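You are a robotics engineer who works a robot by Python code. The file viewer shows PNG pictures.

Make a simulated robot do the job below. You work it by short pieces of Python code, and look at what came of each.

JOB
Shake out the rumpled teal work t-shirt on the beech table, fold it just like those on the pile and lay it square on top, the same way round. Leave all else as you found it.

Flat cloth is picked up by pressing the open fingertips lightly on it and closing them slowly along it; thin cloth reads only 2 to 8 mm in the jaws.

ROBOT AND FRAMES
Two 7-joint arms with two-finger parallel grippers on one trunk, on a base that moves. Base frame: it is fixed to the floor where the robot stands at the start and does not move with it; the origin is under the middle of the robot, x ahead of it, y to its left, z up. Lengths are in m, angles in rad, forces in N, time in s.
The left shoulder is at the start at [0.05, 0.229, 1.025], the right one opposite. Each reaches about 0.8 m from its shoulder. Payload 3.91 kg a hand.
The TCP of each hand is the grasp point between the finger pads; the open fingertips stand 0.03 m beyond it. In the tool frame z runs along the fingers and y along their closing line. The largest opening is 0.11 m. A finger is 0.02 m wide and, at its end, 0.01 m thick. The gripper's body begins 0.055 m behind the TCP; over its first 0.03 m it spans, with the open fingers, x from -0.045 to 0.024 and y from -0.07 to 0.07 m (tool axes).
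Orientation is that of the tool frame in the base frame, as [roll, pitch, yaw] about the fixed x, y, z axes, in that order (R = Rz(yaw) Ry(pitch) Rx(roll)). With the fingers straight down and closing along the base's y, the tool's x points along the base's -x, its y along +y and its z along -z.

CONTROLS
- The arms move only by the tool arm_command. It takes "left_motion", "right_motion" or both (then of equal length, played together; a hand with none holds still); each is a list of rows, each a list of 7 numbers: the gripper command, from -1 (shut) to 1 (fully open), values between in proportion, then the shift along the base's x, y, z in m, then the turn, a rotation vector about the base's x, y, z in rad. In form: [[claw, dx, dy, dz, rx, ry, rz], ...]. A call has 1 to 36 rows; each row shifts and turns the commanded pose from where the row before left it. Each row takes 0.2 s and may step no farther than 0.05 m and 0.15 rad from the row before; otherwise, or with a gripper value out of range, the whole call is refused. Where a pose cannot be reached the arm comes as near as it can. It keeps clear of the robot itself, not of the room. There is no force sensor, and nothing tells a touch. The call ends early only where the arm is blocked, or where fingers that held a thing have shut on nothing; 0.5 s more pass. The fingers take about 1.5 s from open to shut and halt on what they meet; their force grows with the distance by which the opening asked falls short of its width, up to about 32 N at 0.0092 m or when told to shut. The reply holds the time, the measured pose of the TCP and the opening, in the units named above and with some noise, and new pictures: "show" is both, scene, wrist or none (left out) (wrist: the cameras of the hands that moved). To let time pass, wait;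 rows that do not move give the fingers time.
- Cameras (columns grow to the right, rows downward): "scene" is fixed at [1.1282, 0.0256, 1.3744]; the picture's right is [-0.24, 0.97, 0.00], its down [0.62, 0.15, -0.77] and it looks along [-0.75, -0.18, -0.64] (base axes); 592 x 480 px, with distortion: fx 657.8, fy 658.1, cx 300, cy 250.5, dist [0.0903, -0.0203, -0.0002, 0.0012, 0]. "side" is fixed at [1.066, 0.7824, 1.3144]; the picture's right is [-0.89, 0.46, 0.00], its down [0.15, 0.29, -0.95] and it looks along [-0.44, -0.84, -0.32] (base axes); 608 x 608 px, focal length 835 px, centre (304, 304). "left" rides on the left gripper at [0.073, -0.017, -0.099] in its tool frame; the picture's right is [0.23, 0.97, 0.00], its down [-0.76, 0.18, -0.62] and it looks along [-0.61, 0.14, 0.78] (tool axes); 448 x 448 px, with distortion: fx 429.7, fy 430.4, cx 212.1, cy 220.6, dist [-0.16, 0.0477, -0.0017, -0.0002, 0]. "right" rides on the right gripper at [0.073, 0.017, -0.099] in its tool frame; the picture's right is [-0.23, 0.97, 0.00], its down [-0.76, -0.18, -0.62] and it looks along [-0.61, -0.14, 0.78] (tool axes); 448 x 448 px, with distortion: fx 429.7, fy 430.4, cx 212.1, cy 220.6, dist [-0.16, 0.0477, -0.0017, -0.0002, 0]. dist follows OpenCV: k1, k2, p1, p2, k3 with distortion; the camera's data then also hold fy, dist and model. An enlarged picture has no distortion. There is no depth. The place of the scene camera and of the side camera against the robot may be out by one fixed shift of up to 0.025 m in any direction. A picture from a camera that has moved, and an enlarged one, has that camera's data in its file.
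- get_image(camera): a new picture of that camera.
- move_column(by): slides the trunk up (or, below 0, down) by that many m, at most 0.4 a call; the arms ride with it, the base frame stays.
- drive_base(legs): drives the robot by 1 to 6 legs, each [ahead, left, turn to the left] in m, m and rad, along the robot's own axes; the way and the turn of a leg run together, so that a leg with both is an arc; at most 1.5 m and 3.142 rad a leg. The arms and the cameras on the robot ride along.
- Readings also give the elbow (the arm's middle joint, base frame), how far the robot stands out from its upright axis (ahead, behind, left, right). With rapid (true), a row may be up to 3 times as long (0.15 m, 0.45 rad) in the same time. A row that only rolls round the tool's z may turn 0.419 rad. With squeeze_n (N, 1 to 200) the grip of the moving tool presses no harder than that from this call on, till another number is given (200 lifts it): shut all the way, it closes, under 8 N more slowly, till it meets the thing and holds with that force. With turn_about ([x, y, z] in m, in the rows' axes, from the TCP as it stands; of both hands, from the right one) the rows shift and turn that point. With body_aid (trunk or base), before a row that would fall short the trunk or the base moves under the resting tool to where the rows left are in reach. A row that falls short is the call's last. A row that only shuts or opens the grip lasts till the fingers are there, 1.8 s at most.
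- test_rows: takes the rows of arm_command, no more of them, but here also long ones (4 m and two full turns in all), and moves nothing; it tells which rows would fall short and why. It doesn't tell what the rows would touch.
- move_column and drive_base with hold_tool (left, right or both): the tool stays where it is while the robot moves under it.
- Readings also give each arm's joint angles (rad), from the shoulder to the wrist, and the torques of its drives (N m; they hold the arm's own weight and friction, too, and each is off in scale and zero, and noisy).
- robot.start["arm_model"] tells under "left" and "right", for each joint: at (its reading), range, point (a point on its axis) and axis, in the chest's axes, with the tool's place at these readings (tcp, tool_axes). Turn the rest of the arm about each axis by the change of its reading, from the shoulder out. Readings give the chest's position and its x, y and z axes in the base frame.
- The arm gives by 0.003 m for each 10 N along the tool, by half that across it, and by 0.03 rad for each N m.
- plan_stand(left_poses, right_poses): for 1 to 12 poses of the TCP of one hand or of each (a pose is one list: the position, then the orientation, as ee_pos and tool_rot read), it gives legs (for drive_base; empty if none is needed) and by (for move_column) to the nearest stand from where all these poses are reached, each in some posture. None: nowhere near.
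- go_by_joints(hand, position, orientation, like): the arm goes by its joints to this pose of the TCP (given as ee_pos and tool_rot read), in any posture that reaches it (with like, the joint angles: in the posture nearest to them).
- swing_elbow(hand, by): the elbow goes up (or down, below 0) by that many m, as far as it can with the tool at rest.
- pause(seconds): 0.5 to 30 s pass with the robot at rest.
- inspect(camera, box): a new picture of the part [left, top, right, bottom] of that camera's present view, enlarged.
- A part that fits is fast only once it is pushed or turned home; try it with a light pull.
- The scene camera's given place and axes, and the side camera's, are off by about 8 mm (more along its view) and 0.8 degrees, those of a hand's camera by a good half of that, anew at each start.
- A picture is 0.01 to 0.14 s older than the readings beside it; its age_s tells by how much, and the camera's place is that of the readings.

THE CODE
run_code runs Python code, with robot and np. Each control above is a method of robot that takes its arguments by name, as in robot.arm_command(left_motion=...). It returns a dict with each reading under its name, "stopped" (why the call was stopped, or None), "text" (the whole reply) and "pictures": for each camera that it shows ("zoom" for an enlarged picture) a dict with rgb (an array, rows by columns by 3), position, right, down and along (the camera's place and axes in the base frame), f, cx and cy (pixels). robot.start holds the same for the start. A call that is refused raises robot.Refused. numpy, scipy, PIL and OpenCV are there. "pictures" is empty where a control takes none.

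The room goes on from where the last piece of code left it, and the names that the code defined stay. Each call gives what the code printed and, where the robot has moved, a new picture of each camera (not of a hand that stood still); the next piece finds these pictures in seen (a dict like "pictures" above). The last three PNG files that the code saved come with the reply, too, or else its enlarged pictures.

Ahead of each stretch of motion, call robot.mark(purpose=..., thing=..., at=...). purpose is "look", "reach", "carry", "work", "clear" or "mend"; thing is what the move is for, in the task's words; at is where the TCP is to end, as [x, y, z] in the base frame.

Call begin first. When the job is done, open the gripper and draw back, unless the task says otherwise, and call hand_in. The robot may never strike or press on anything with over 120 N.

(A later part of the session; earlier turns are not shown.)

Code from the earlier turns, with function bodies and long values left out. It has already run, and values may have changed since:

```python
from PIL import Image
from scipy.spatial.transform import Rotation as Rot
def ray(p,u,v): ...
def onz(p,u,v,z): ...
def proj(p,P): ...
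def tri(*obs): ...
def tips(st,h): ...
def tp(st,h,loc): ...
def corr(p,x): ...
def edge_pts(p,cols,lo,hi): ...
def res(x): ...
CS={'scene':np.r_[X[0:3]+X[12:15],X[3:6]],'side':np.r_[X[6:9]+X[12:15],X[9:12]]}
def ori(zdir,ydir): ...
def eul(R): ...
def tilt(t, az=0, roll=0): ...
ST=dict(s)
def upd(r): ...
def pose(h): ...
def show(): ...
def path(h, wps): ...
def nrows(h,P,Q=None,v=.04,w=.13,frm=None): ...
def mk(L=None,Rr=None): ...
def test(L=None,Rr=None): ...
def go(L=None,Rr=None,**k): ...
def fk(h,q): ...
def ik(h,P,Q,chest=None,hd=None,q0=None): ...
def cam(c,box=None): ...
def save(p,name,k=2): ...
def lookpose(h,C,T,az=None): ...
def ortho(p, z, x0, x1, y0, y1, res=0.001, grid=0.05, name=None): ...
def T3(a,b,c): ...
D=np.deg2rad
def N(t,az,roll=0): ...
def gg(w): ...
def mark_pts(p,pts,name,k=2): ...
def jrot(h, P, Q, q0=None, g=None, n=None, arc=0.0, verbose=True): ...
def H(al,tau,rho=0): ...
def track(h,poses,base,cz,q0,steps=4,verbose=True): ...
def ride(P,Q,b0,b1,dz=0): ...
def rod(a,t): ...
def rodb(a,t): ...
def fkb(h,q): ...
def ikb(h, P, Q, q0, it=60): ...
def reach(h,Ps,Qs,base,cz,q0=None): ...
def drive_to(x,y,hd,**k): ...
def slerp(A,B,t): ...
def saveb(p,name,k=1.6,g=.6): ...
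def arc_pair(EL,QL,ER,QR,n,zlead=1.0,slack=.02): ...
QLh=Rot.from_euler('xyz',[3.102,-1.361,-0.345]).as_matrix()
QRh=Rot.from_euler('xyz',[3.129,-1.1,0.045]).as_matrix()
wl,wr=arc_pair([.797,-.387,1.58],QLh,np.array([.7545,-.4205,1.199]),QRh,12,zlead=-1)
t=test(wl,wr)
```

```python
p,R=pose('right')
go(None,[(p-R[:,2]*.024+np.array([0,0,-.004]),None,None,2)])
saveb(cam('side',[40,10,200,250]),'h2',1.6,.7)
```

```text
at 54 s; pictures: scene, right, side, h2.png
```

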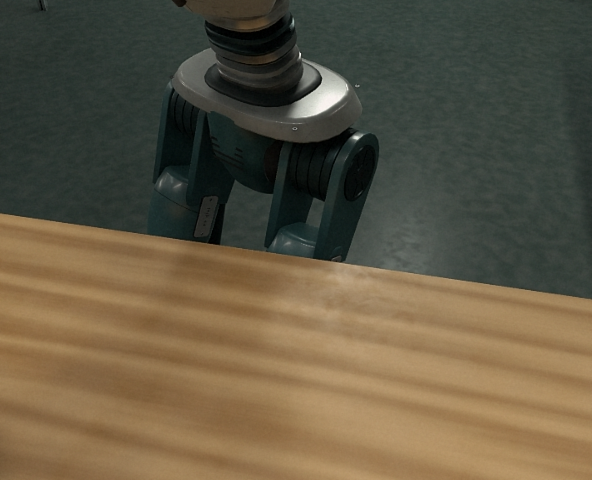

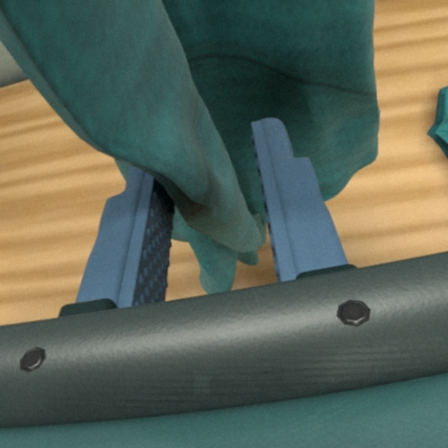

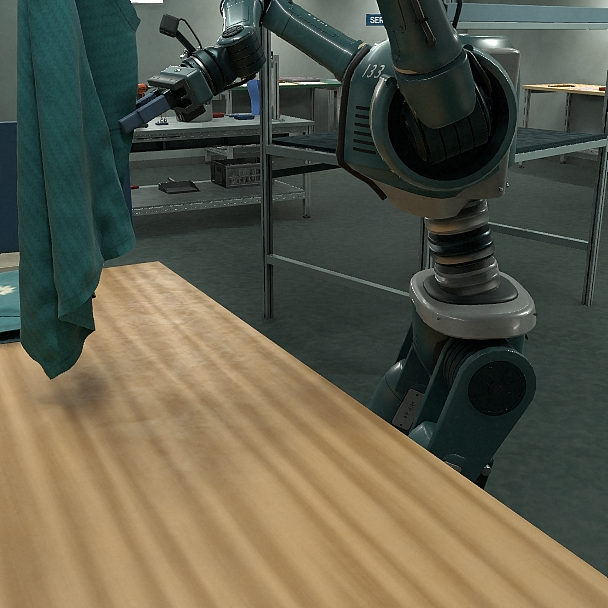

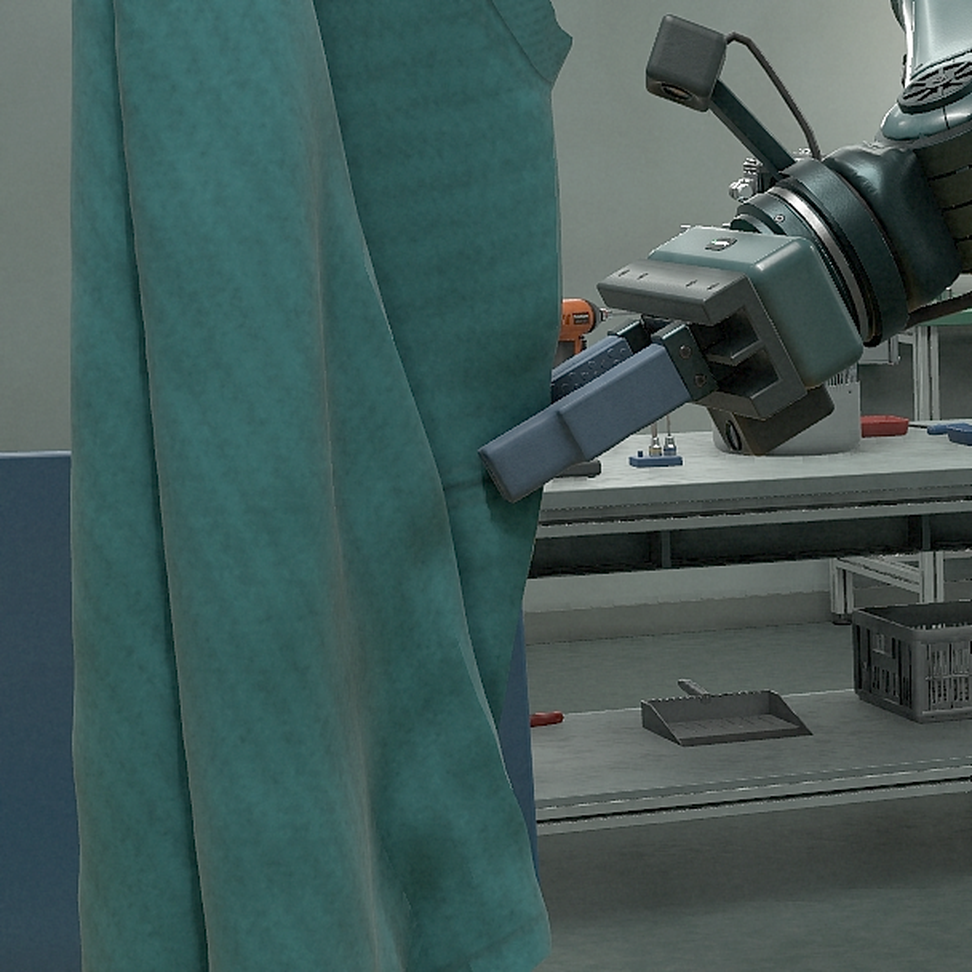

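```python
go(None,[(None,None,-1,1)]);print(ST['right_finger_gap'],np.linalg.norm(pose('left')[0]-pose('right')[0]))
EL=np.array([.955,-.455,1.46]);ER=np.array([.578,-.468,1.46]);QLe=H(2,50,32);QRe=H(2,30,18)
wl,wr=arc_pair(EL,QLe,ER,QRe,12)
t=test(wl,wr)
if 'short' not in t['text'] and ST['right_finger_gap']>.001:
    robot.mark(purpose='work',thing='teal work t-shirt',at=list(map(float,EL)))
    go(wl,wr);show()
```

```text
0.0025 0.38139833507764564
TEST every row is in reach
left [0.9545, -0.4548, 1.4607] [2.183, -0.344, 0.478] gap 0.0031 q [2.215, 0.206, -1.669, 0.625, -1.267, 1.101, 1.22] elb [0.681, -0.1411, 1.406]
right [0.5786, -0.4671, 1.4611] [2.597, -0.272, 0.197] gap 0.0025 q [2.724, 0.232, -1.642, 1.403, -1.101, 2.002, 0.529] elb [0.3361, -0.5912, 1.5031]
t 59.6 base [0.2959, -0.2641, -0.435] chest [0.2966, -0.2619, 1.2231] stopped None
at 60 s; pictures: scene, right, left, side
```

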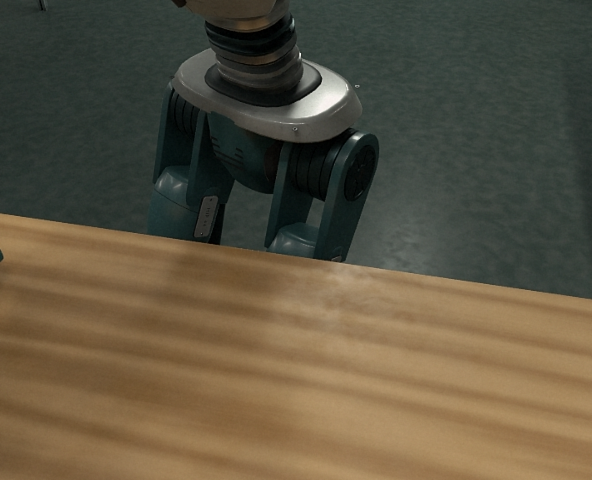

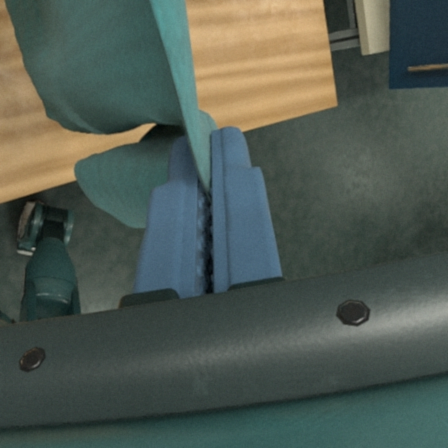

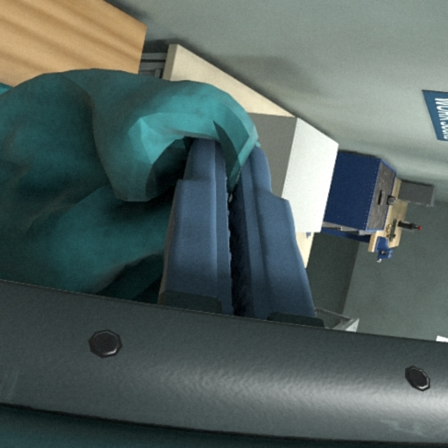

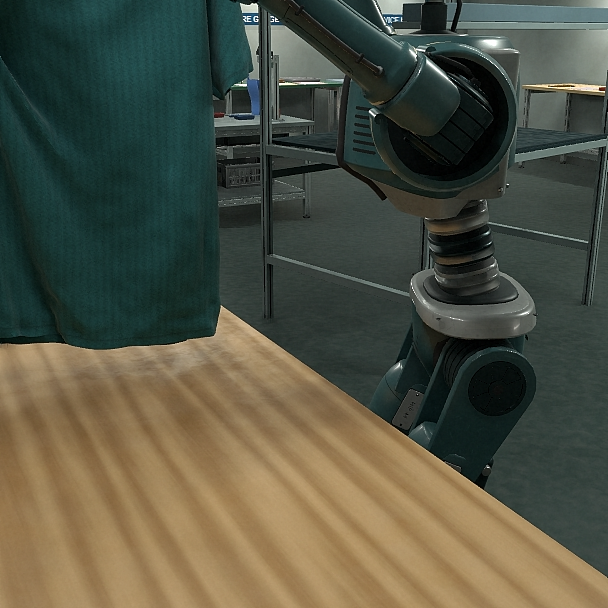

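```python
saveb(cam('side',[0,0,360,360]),'h2',1.6,.7)
ys=np.arange(-.4,.41,.05);print(ys.round(2))
for hd,bx in((15,.31),(0,.31),(-12,.31),(-25,.30)):
  print('heading',hd)
  for h,x,opts in(('left',.955,((20,45),(0,45),(-20,35),(-40,25))),('right',.578,((0,20),(-20,15),(-40,10)))):
    for tau,rho in opts:
      o=''
      for z in(1.45,1.15,.85):
        q,e,d,el=reach(h,[[x,y,z] for y in ys],[H(2,tau,rho)]*len(ys),[bx,0,D(hd)],1.224)
        o+=' '+''.join('#' if (a<.003 and b>0) else('c' if a<.003 else '.') for a,b in zip(e,d))
      print('  %5s %3d %2d'%(h,tau,rho),o)
```

```text
[-0.4  -0.35 -0.3  -0.25 -0.2  -0.15 -0.1  -0.05 -0.    0.05  0.1   0.15
  0.2   0.25  0.3   0.35  0.4 ]
heading 15
   left  20 45  ................. .......########## .........########
   left   0 45  ................. ........######### .........########
   left -20 35  ................. ..........####### ...........######
   left -40 25  ................. ............##### .................
  right   0 20  .......######.... #.......######... ##....cccc####...
  right -20 15  .....#########... ##.......######.. ####....c######..
  right -40 10  ...############.. ###........#####. ##########..####.
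heading 0
   left  20 45  ........########. .....############ ......###########
   left   0 45  .........######## ......########### .......##########
   left -20 35  ................. .......########## ........#########
   left -40 25  ................. .........######## ...........######
  right   0 20  .....#######..... #......#####..... ######ccccc#.....
  right -20 15  ...##########.... ##......#####.... ##############...
  right -40 10  ..############... ####.....######.. ###############..
heading -12
   left  20 45  ......########### ...############## ....#############
   left   0 45  .......########## ....############# .....############
   left -20 35  ..........####### ......########### .......##########
   left -40 25  ............##### .......########## .........########
  right   0 20  .##########...... ##...####c#...... #######ccccc.....
  right -20 15  .###########..... ############..... ##########c##....
  right -40 10  #############.... ##############... ##############...
heading -25
   left  20 45  .....############ ..############### ...#####...######
   left   0 45  ......########### ...############## ....########.####
   left -20 35  ........######### ....############# .....############
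   left -40 25  ..........####### ......########### .......##########
  right   0 20  ##########....... #########c....... ########ccc......
  right -20 15  ###########...... ###########...... ##########cc.....
  right -40 10  #############.... ############..... #############....
at 62 s; pictures: h2.png
```

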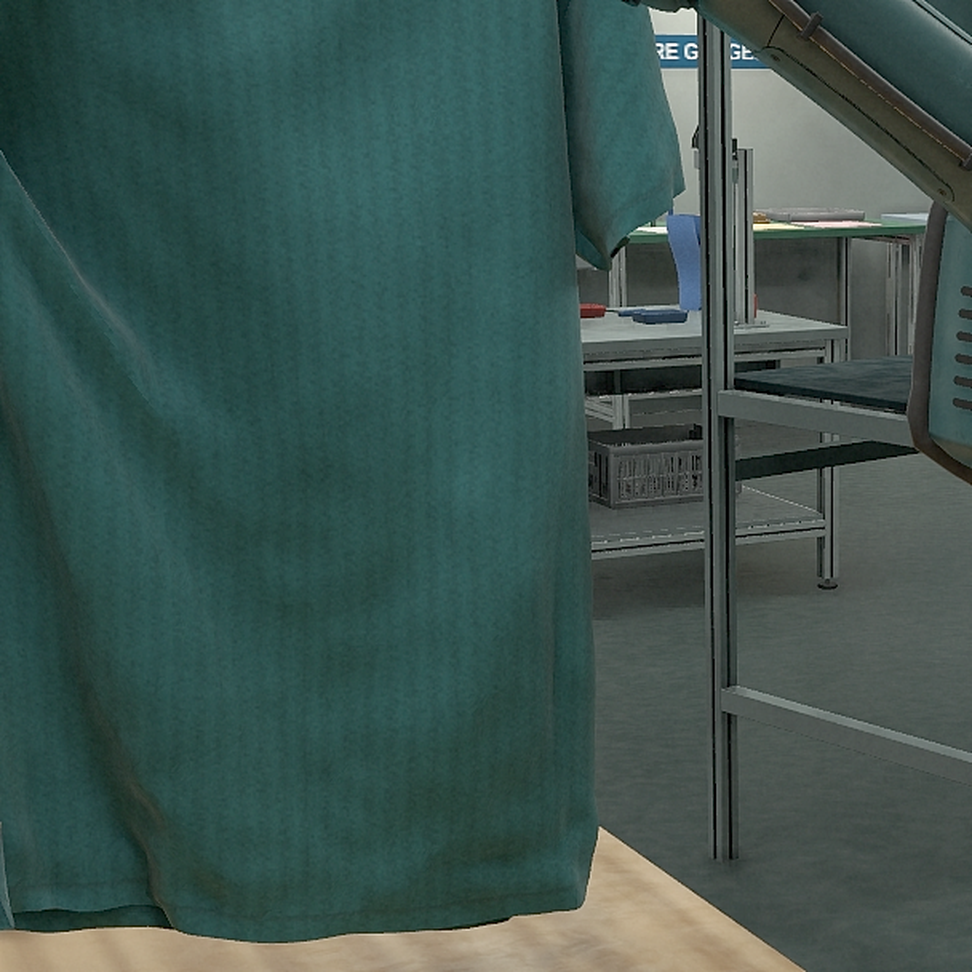

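```python
robot.mark(purpose='carry',thing='teal work t-shirt',at=[.955,.17,1.46])
drive_to(.30,.04,D(-25))
EL=np.array([.957,.175,1.46]);ER=np.array([.578,.162,1.46])
wl=[(EL,H(2,-5,18),None,11)];wr=[(ER,H(2,-35,12),None,11)]
t=test(wl,wr)
if 'short' not in t['text']: go(wl,wr)
show()
```

```text
TEST left hand would fall short: row 8, 9, 11 (row 8: the arm is stretched; short by 0.02 m and 0.07 rad; the last pose is in reach with the trunk moved by 0.05 m; with body_aid the robot looks for a place from which the rows are in reach)
left [0.9581, -0.1525, 1.46] [2.187, -0.346, 0.481] gap 0.0031 q [2.217, 0.206, -1.672, 0.628, -1.272, 1.101, 1.229] elb [0.6849, 0.1619, 1.4071]
right [0.5822, -0.1647, 1.4602] [2.599, -0.276, 0.196] gap 0.0025 q [2.724, 0.234, -1.641, 1.407, -1.101, 1.998, 0.532] elb [0.3389, -0.2879, 1.503]
t 65.1 base [0.3022, 0.0402, -0.444] chest [0.3007, 0.0412, 1.2232] stopped None
at 66 s; pictures: scene, right, left, side
```

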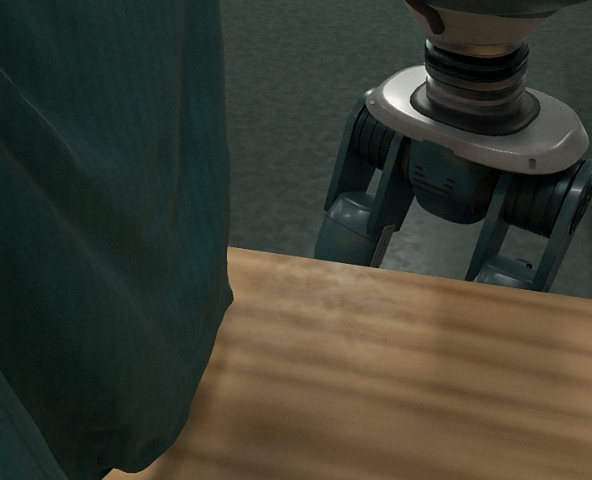

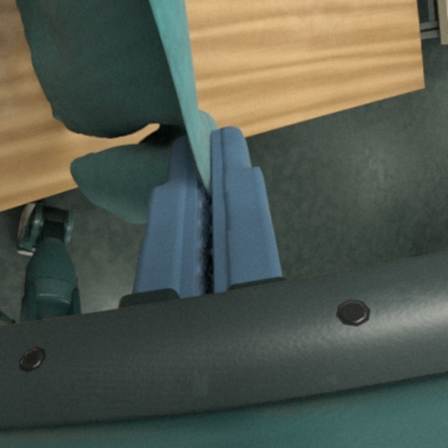

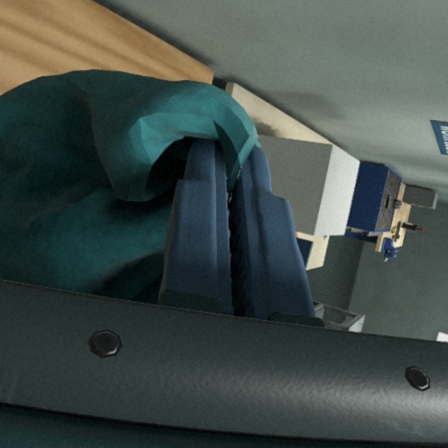

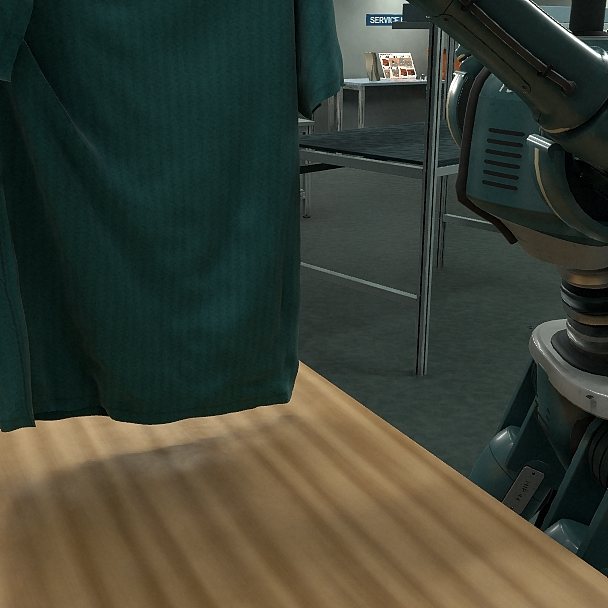

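```python
EL=np.array([.957,.175,1.46]);ER=np.array([.578,.162,1.46])
wl=[(EL,N(32,-35),None,11)];wr=[(ER,H(2,-35,12),None,11)]
t=test(wl,wr)
if 'short' not in t['text']: go(wl,wr)
show()
```

```text
TEST every row is in reach
left [0.9564, 0.1763, 1.4603] [3.136, -0.558, -0.607] gap 0.0031 q [2.416, 0.672, -1.696, 0.702, -1.372, 1.778, -0.098] elb [0.6739, 0.3158, 1.4119]
right [0.5785, 0.1626, 1.4607] [-2.52, -0.173, -0.085] gap 0.0025 q [2.588, -0.176, -1.328, 1.072, -0.567, 1.328, 1.176] elb [0.4189, -0.1859, 1.483]
t 70.0 base [0.3022, 0.0406, -0.444] chest [0.3006, 0.0415, 1.2233] stopped None
at 70 s; pictures: scene, right, left, side
```

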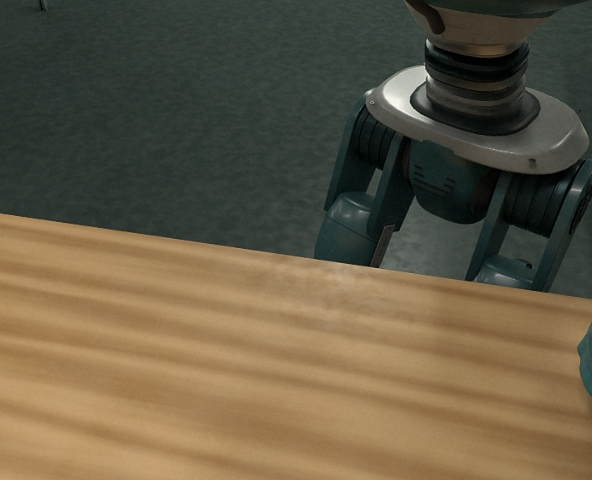

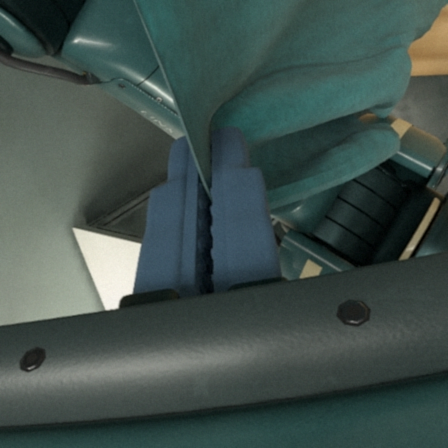

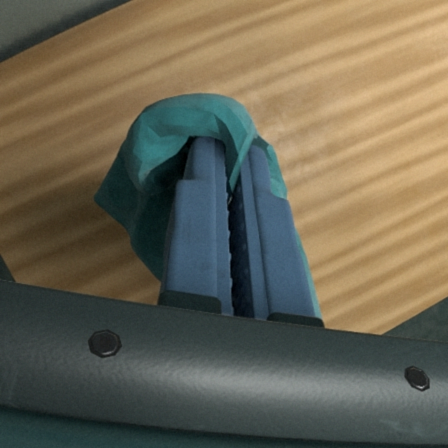

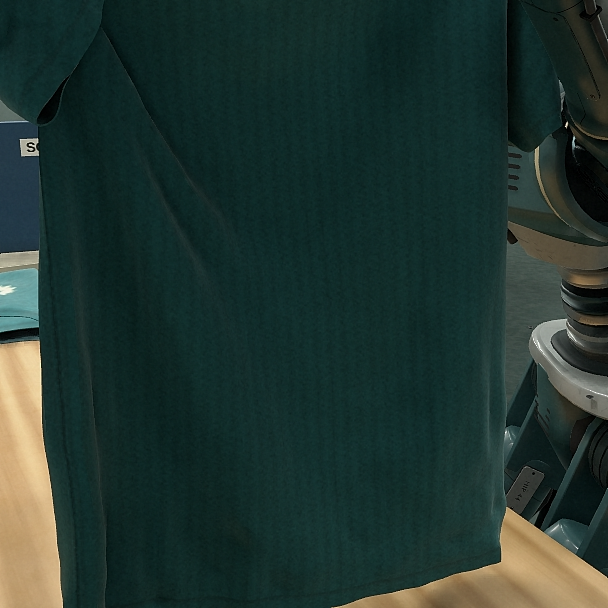

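```python
sdn=cam('side')
for uv in((501,562),(340,606),(105,608)):
    o,d=ray(sdn,*uv);print(o+d*(.17-o[1])/d[1])
rows=[[-1,0,0,dz,0,0,0] for dz in(.025,-.06,.06,-.06,.06,-.025)]
t=robot.test_rows(left_motion=rows,right_motion=rows);print(t['text'])
if 'short' not in t['text']:
    robot.mark(purpose='work',thing='teal work t-shirt',at=list(map(float,EL)))
    upd(robot.arm_command(left_motion=rows,right_motion=rows,rapid=True));show()
```

```text
[0.5086 0.17   0.7609]
[0.7149 0.17   0.7749]
[0.9475 0.17   0.8553]
every row is in reach
left [0.9567, 0.1766, 1.4606] [3.136, -0.558, -0.607] gap 0.0031 q [2.419, 0.665, -1.705, 0.691, -1.363, 1.778, -0.103] elb [0.6731, 0.314, 1.4129]
right [0.578, 0.1634, 1.4596] [-2.522, -0.173, -0.084] gap 0.0025 q [2.592, -0.175, -1.333, 1.075, -0.56, 1.326, 1.173] elb [0.418, -0.1859, 1.483]
t 76.9 base [0.3022, 0.0406, -0.444] chest [0.3006, 0.0422, 1.2228] stopped None
at 77 s; pictures: scene, side
```

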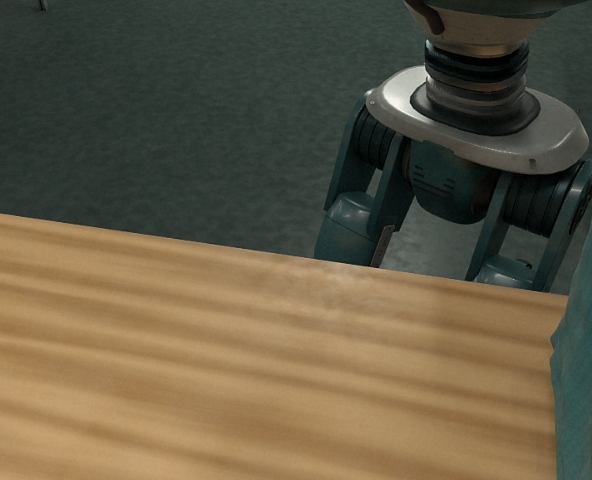

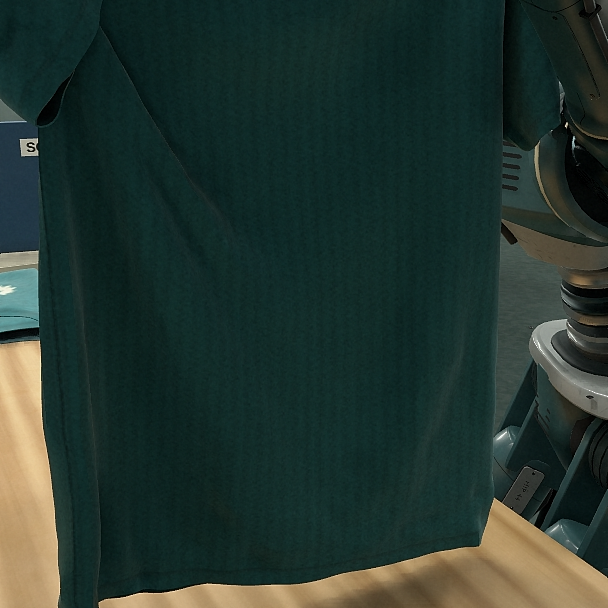

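```python
def pair(y,z,xl=.957,xr=.578,xc=None):
    k=-.035*(y-.17)
    return np.array([xl+k,y+.0065,z]),np.array([xr+k,y-.0065,z])
def pair(y,z,w=.379,xc=.765):
    return np.array([xc+w/2,y+.0065,z]),np.array([xc-w/2,y-.0065,z])
a1,b1=pair(.10,1.42);a2,b2=pair(-.21,1.12)
wl=[(a1,N(34,-35),None,3),(a2,N(42,-28),None,13)];wr=[(b1,H(2,-35,12),None,3),(b2,H(2,-35,12),None,13)]
t=test(wl,wr)
if 'short' not in t['text']:
    robot.mark(purpose='work',thing='teal work t-shirt',at=list(map(float,a2)))
    go(wl,wr);show()
```

```text
TEST every row is in reach
left [0.9541, -0.2035, 1.1196] [-3.135, -0.737, -0.496] gap 0.0031 q [1.826, 0.178, -1.925, 1.063, -1.808, 0.953, 0.997] elb [0.73, 0.133, 1.2941]
right [0.5763, -0.2166, 1.1203] [-2.519, -0.17, -0.086] gap 0.0025 q [1.89, 1.038, -1.765, 2.143, -0.983, 1.042, 0.564] elb [0.2899, -0.4901, 1.2738]
t 82.1 base [0.3022, 0.0406, -0.444] chest [0.3004, 0.0421, 1.223] stopped None
at 82 s; pictures: scene, right, left, side
```

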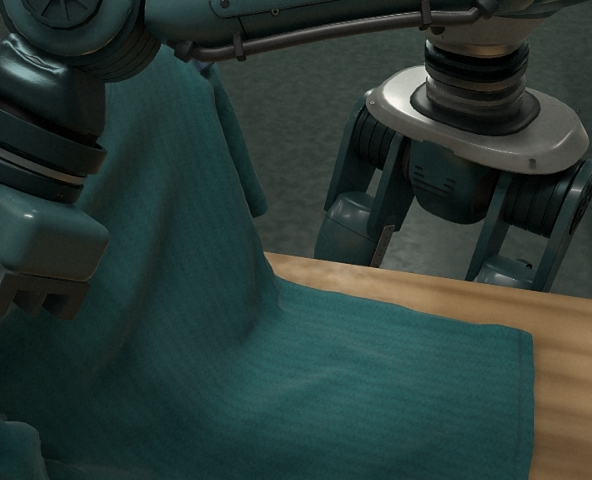

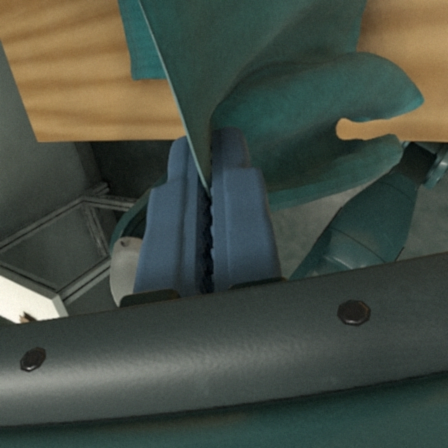

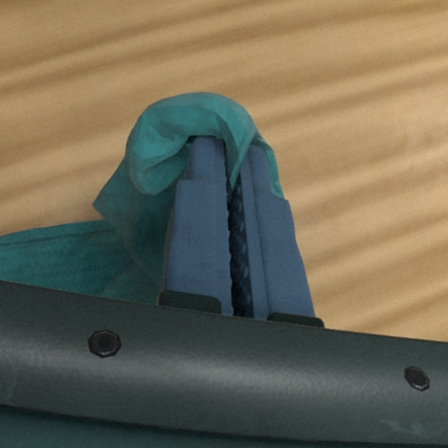

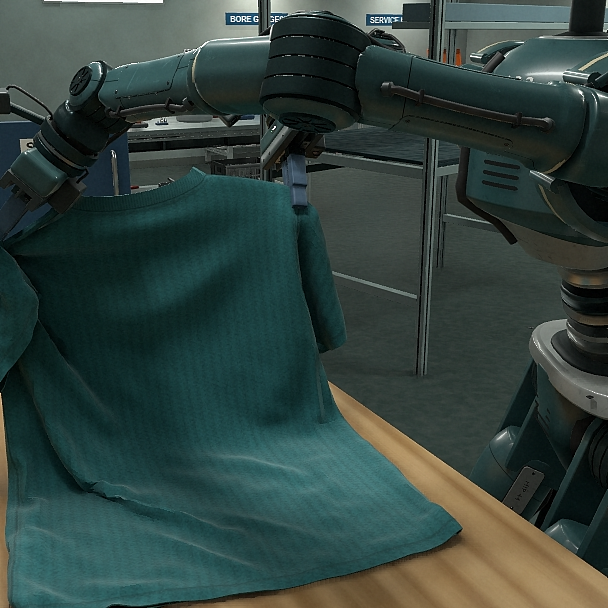

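```python
scn=cam('scene');sdn=cam('side')
print('near hem',onz(scn,533,335,.805),onz(sdn,461,530,.805),'near side',onz(scn,300,285,.805),'far',onz(sdn,8,560,.805),onz(sdn,8,480,.805))
a1,b1=pair(.16,1.12)
t=test([(a1,None,None,10)],[(b1,None,None,10)])
if 'short' not in t['text']:
    drive_to(.305,-.325,D(-25),hold_tool='both');show()
```

```text
near hem [0.5527 0.1673 0.805 ] [0.5533 0.1518 0.805 ] near side [ 0.5391 -0.1129  0.805 ] far [ 1.0067 -0.0144  0.805 ] [ 0.9829 -0.1819  0.805 ]
TEST every row is in reach
left [0.951, -0.2069, 1.1198] [-3.138, -0.735, -0.49] gap 0.0031 q [2.098, 1.293, -2.066, 1.857, -1.833, 0.909, 0.616] elb [0.651, 0.087, 1.265]
right [0.5725, -0.2197, 1.12] [-2.522, -0.174, -0.086] gap 0.0025 q [2.149, -0.145, -1.726, 1.977, -1.436, 0.559, 1.803] elb [0.5112, -0.605, 1.3848]
t 92.4 base [0.3061, -0.3245, -0.438] chest [0.3016, -0.3269, 1.2222] stopped None
at 93 s; pictures: scene, left, side
```

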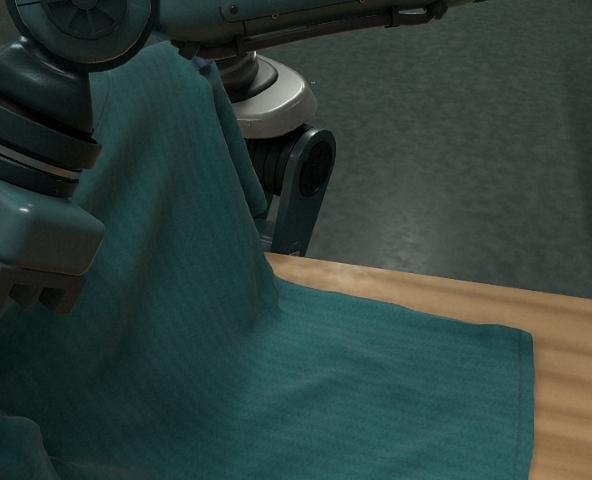

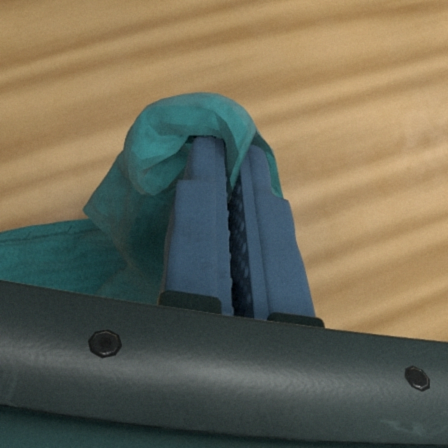

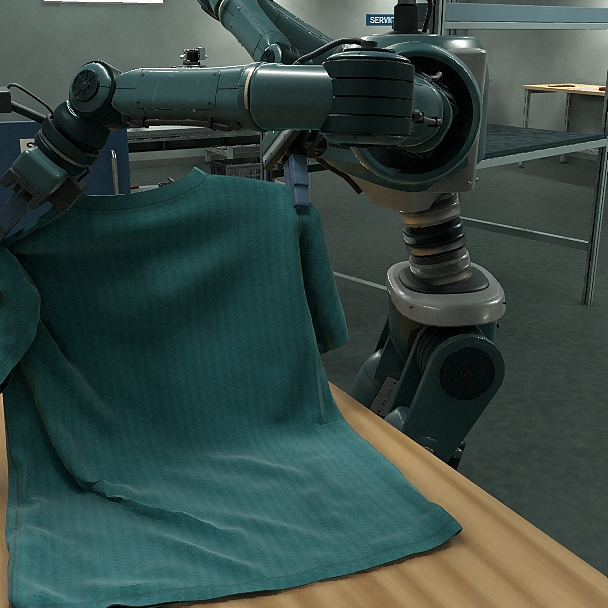

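```python
a1,b1=pair(-.335,1.02,w=.383,xc=.77);a2,b2=pair(-.41,.94,w=.383,xc=.772)
wl=[(a1,H(-15,-8,32),None,5),(a2,H(-10,-12,30),None,4)];wr=[(b1,H(2,-38,6),None,5),(b2,H(2,-40,0),None,4)]
t=test(wl,wr)
if 'short' not in t['text']:
    robot.mark(purpose='work',thing='teal work t-shirt',at=list(map(float,a2)))
    go(wl,wr);show()
```

```text
TEST every row is in reach
left [0.9627, -0.4033, 0.9395] [-2.908, -0.515, -0.29] gap 0.0031 q [1.635, 0.386, -2.112, 1.248, -1.962, 1.082, 1.292] elb [0.7518, -0.1721, 1.2311]
right [0.5805, -0.417, 0.9397] [-2.441, 0.002, 0.031] gap 0.0025 q [1.567, 0.443, -2.04, 2.007, -1.257, 0.559, 0.778] elb [0.4629, -0.7831, 1.212]
t 95.4 base [0.3061, -0.3246, -0.438] chest [0.3016, -0.3271, 1.2219] stopped None
at 96 s; pictures: scene, right, left, side
```

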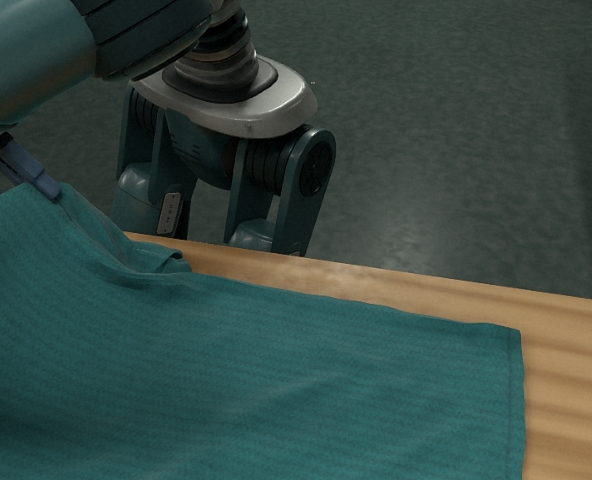

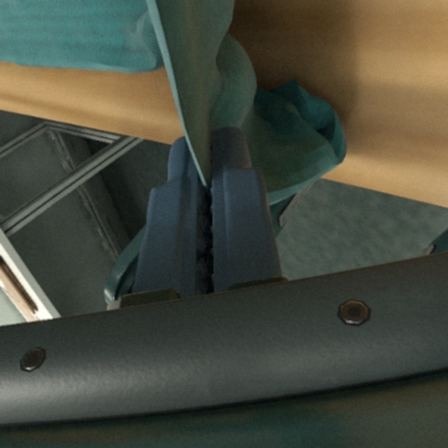

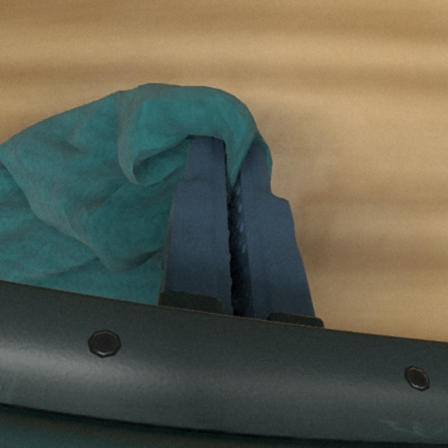

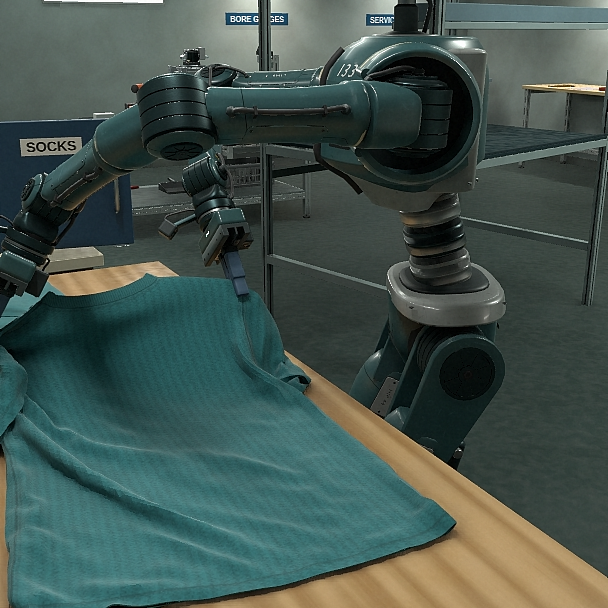

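```python
a1,b1=pair(-.455,.88,w=.385,xc=.772);a2,b2=pair(-.48,.845,w=.385,xc=.772)
wl=[(a1,H(-5,-12,32),None,3),(a2,H(-2,-12,34),None,3)];wr=[(b1,H(2,-40,0),None,3),(b2,H(2,-40,0),None,3)]
t=test(wl,wr)
if 'short' not in t['text']:
    go(wl,wr);show()
```

```text
TEST every row is in reach
left [0.9644, -0.4744, 0.8467] [-2.883, -0.58, -0.179] gap 0.0031 q [1.332, -0.009, -2.105, 0.613, -1.99, 1.023, 1.314] elb [0.7059, -0.284, 1.1379]
right [0.5798, -0.4861, 0.8449] [-2.445, -0.003, 0.038] gap 0.0025 q [1.337, 0.576, -2.063, 1.808, -1.183, 0.592, 0.36] elb [0.422, -0.805, 1.1497]
t 97.5 base [0.3061, -0.3246, -0.438] chest [0.3014, -0.3273, 1.2217] stopped None
at 98 s; pictures: scene, right, left, side
```

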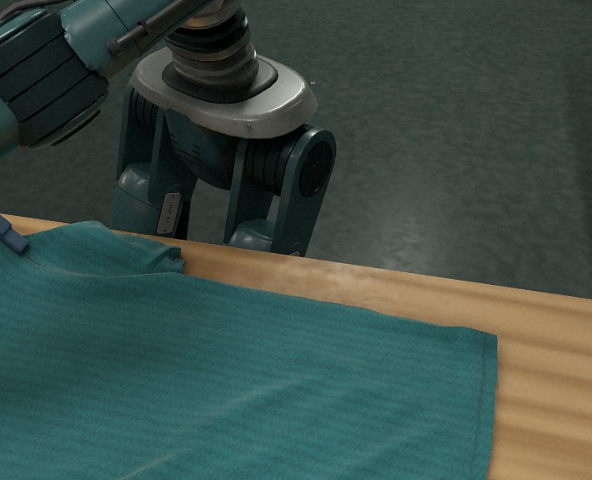

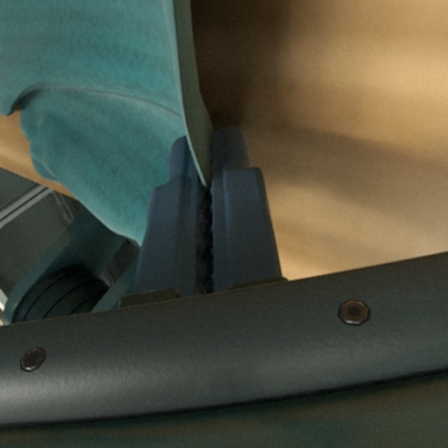

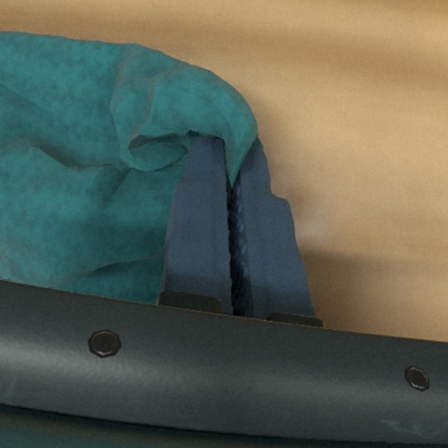

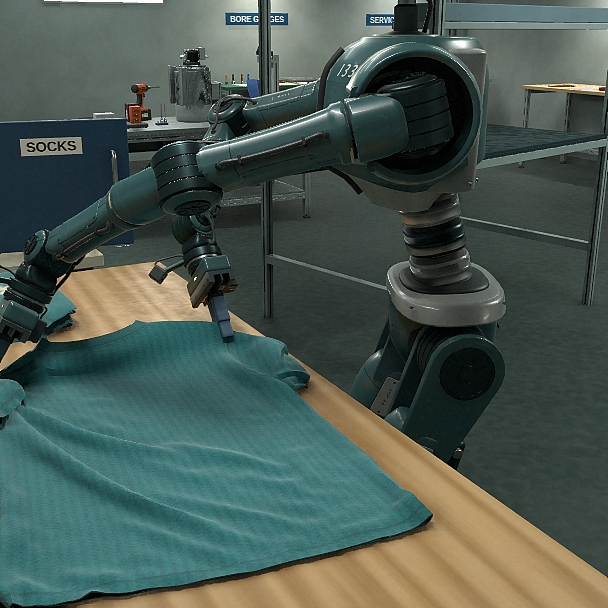

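```python
pl,Rl=pose('left');pr,Rr_=pose('right')
robot.mark(purpose='clear',thing='teal work t-shirt',at=[.88,-.36,1.12])
wl=[(None,None,gg(.025),1),(None,None,None,1),(pl-Rl[:,2]*.07,None,gg(.03),3),([.88,-.36,1.13],N(35,-5),gg(.11),8)]
wr=[(None,None,gg(.025),1),(None,None,None,1),(pr-Rr_[:,2]*.07,None,gg(.03),3),([.68,-.56,1.13],N(35,55),gg(.11),8)]
t=test(wl,wr)
if 'short' not in t['text']:
    go(wl,wr);show()
```

```text
TEST every row is in reach
left [0.8809, -0.3603, 1.1292] [-3.138, -0.607, -0.089] gap 0.11 q [2.058, 0.728, -1.984, 1.862, -1.862, 1.325, 1.508] elb [0.723, -0.0581, 1.329]
right [0.6796, -0.5603, 1.1307] [-3.141, -0.609, 0.963] gap 0.11 q [1.84, 0.75, -1.691, 1.916, -1.197, 0.977, -0.295] elb [0.3791, -0.832, 1.284]
t 106.5 base [0.3061, -0.3246, -0.438] chest [0.3017, -0.3275, 1.2225] stopped None
at 106 s; pictures: scene, right, left, side
```

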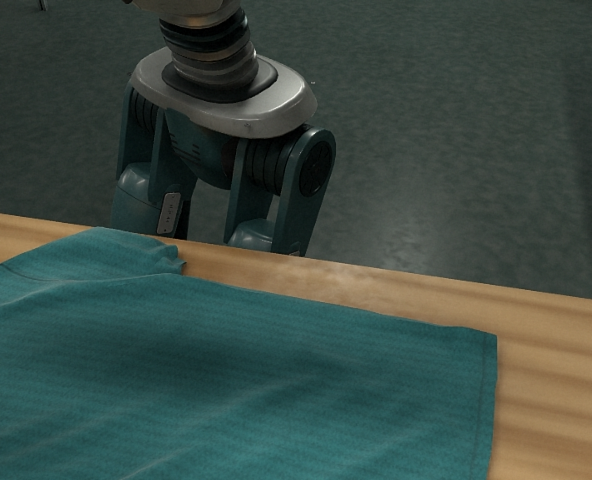

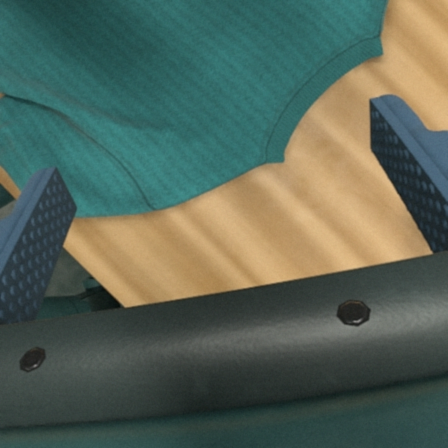

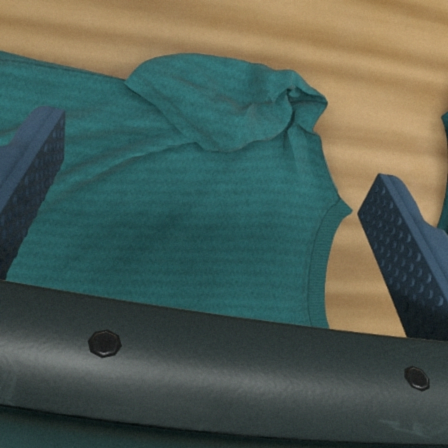

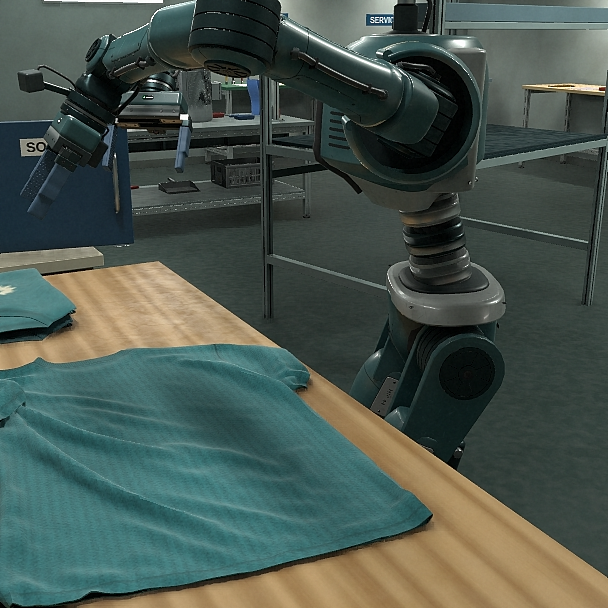

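```python
L5={k:(corr(v,CS[k]) if k in CS else v) for k,v in seen.items()}
def multi(ps,z=.806,box=(.42,1.2,-.7,.25),name='top',res=.0016):
    ims=[ortho(p,z,*box,res=res) for p in ps]
    if len(ims)%2: ims.append(np.zeros_like(ims[0]))
    Image.fromarray(np.vstack([np.hstack(ims[i:i+2]) for i in range(0,len(ims),2)])).save(name+'.png')
multi([L5[k] for k in('left','right','side','scene')])
f1=cam('left',[110,20,370,280]);saveb(f1,'h1',2.2,.8)
f2=cam('scene',[0,200,220,330]);saveb(f2,'h2',1.6,.8)
```

```text
at 106 s; pictures: top.png, h1.png, h2.png
```

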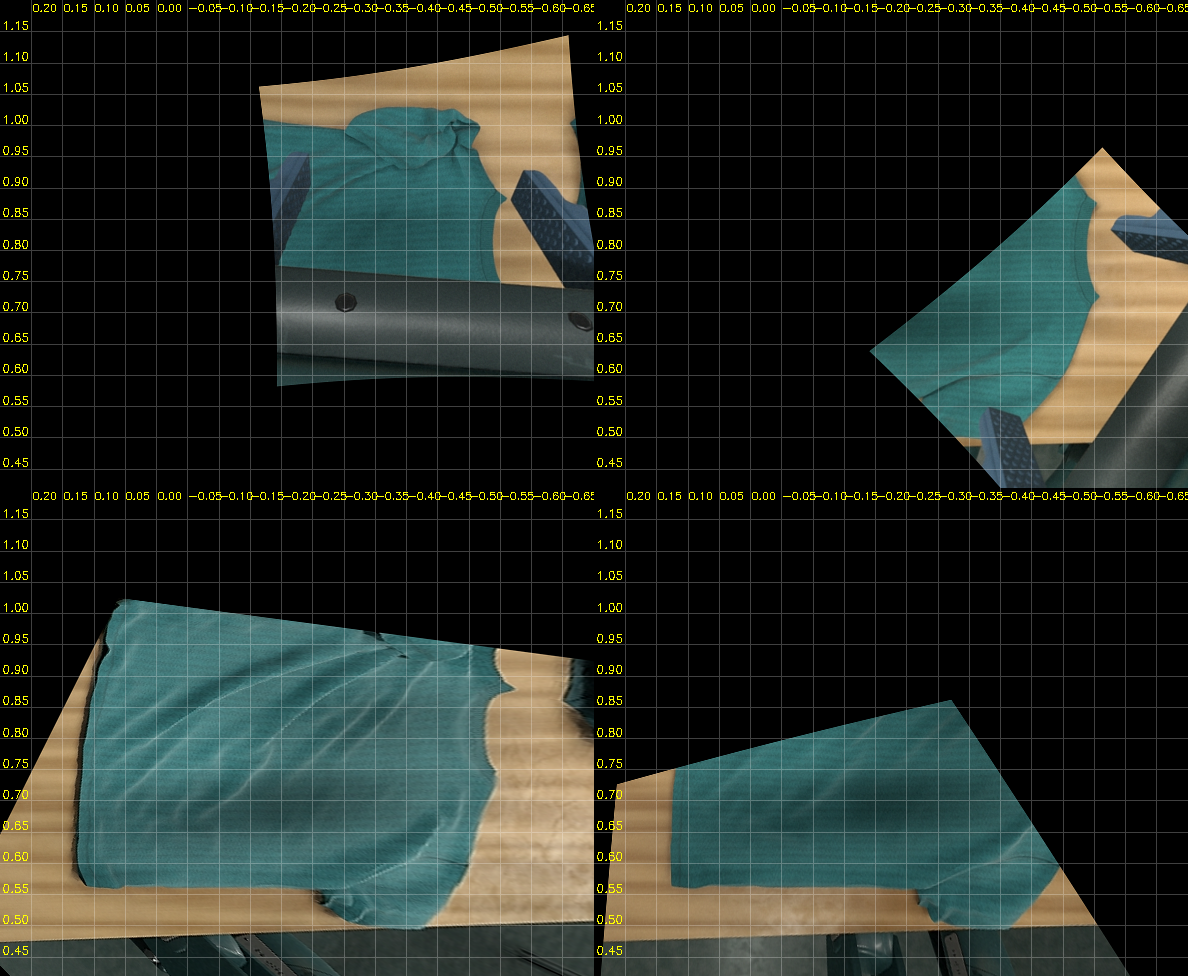

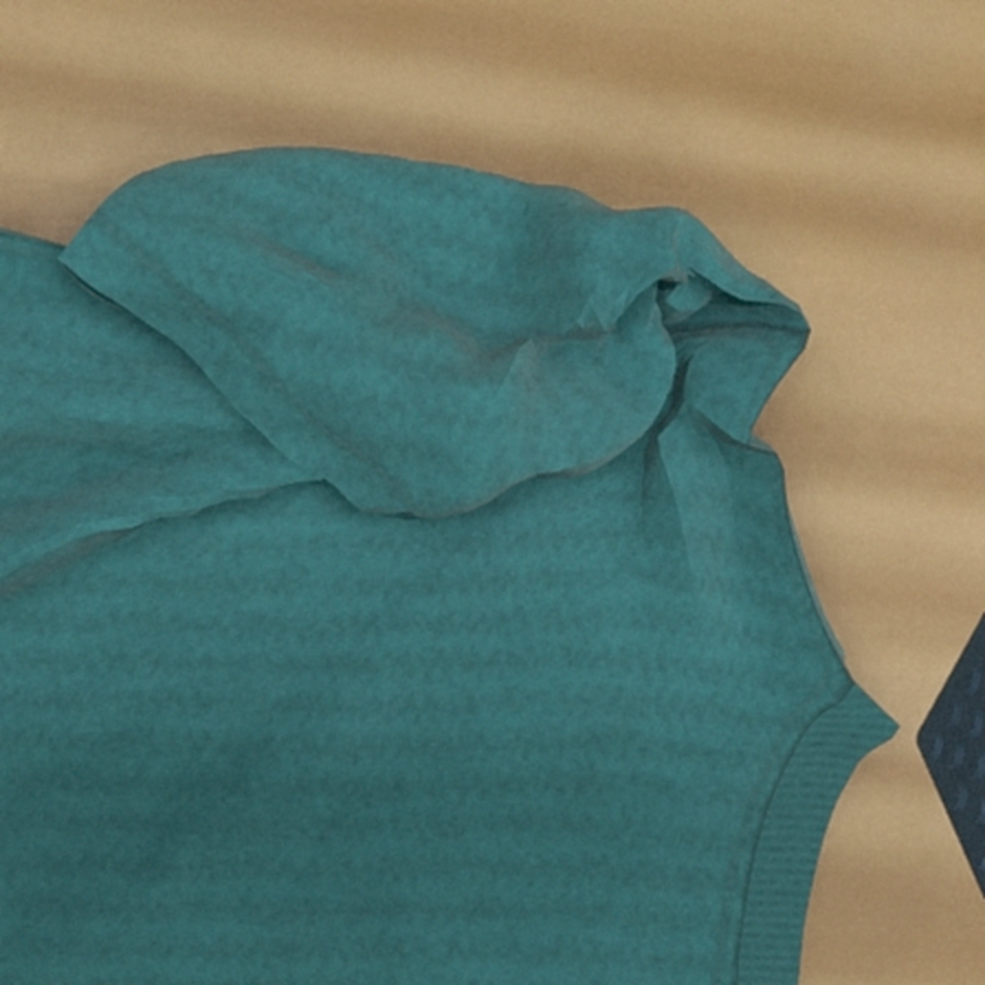

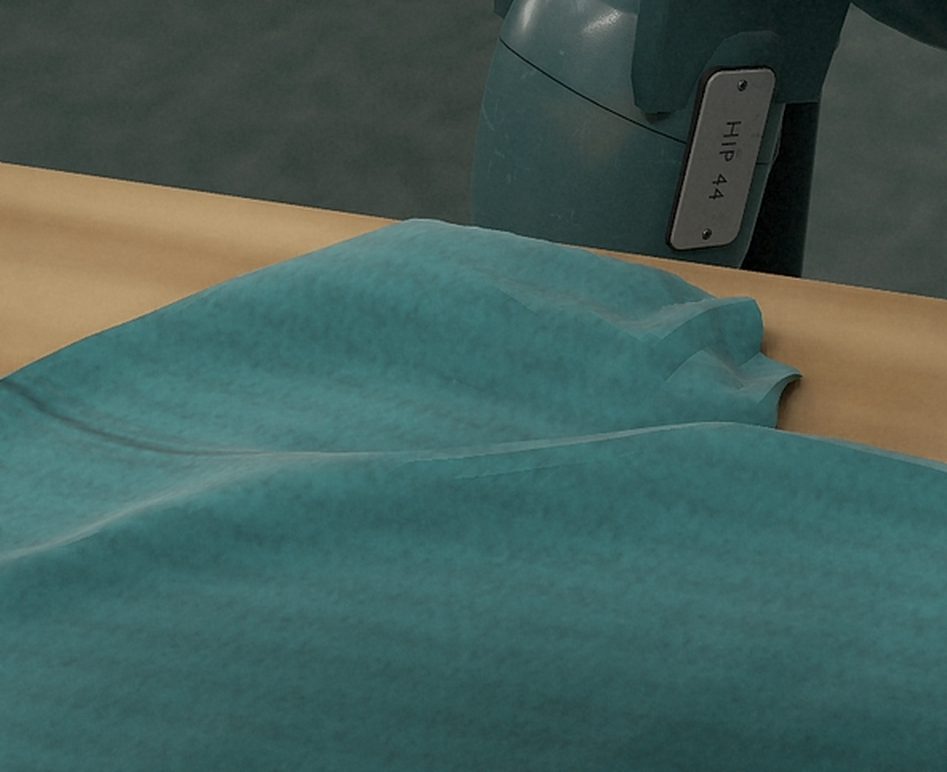

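```python
f3=cam('side',[0,350,100,450]);saveb(f3,'h2',1.5,.7)
f4=cam('side',[0,500,160,608]);saveb(f4,'h3',1.5,.7)
f5=cam('side',[230,325,330,425]);saveb(f5,'h1',1.5,.7)
```

```text
at 106 s; pictures: h2.png, h3.png, h1.png
```

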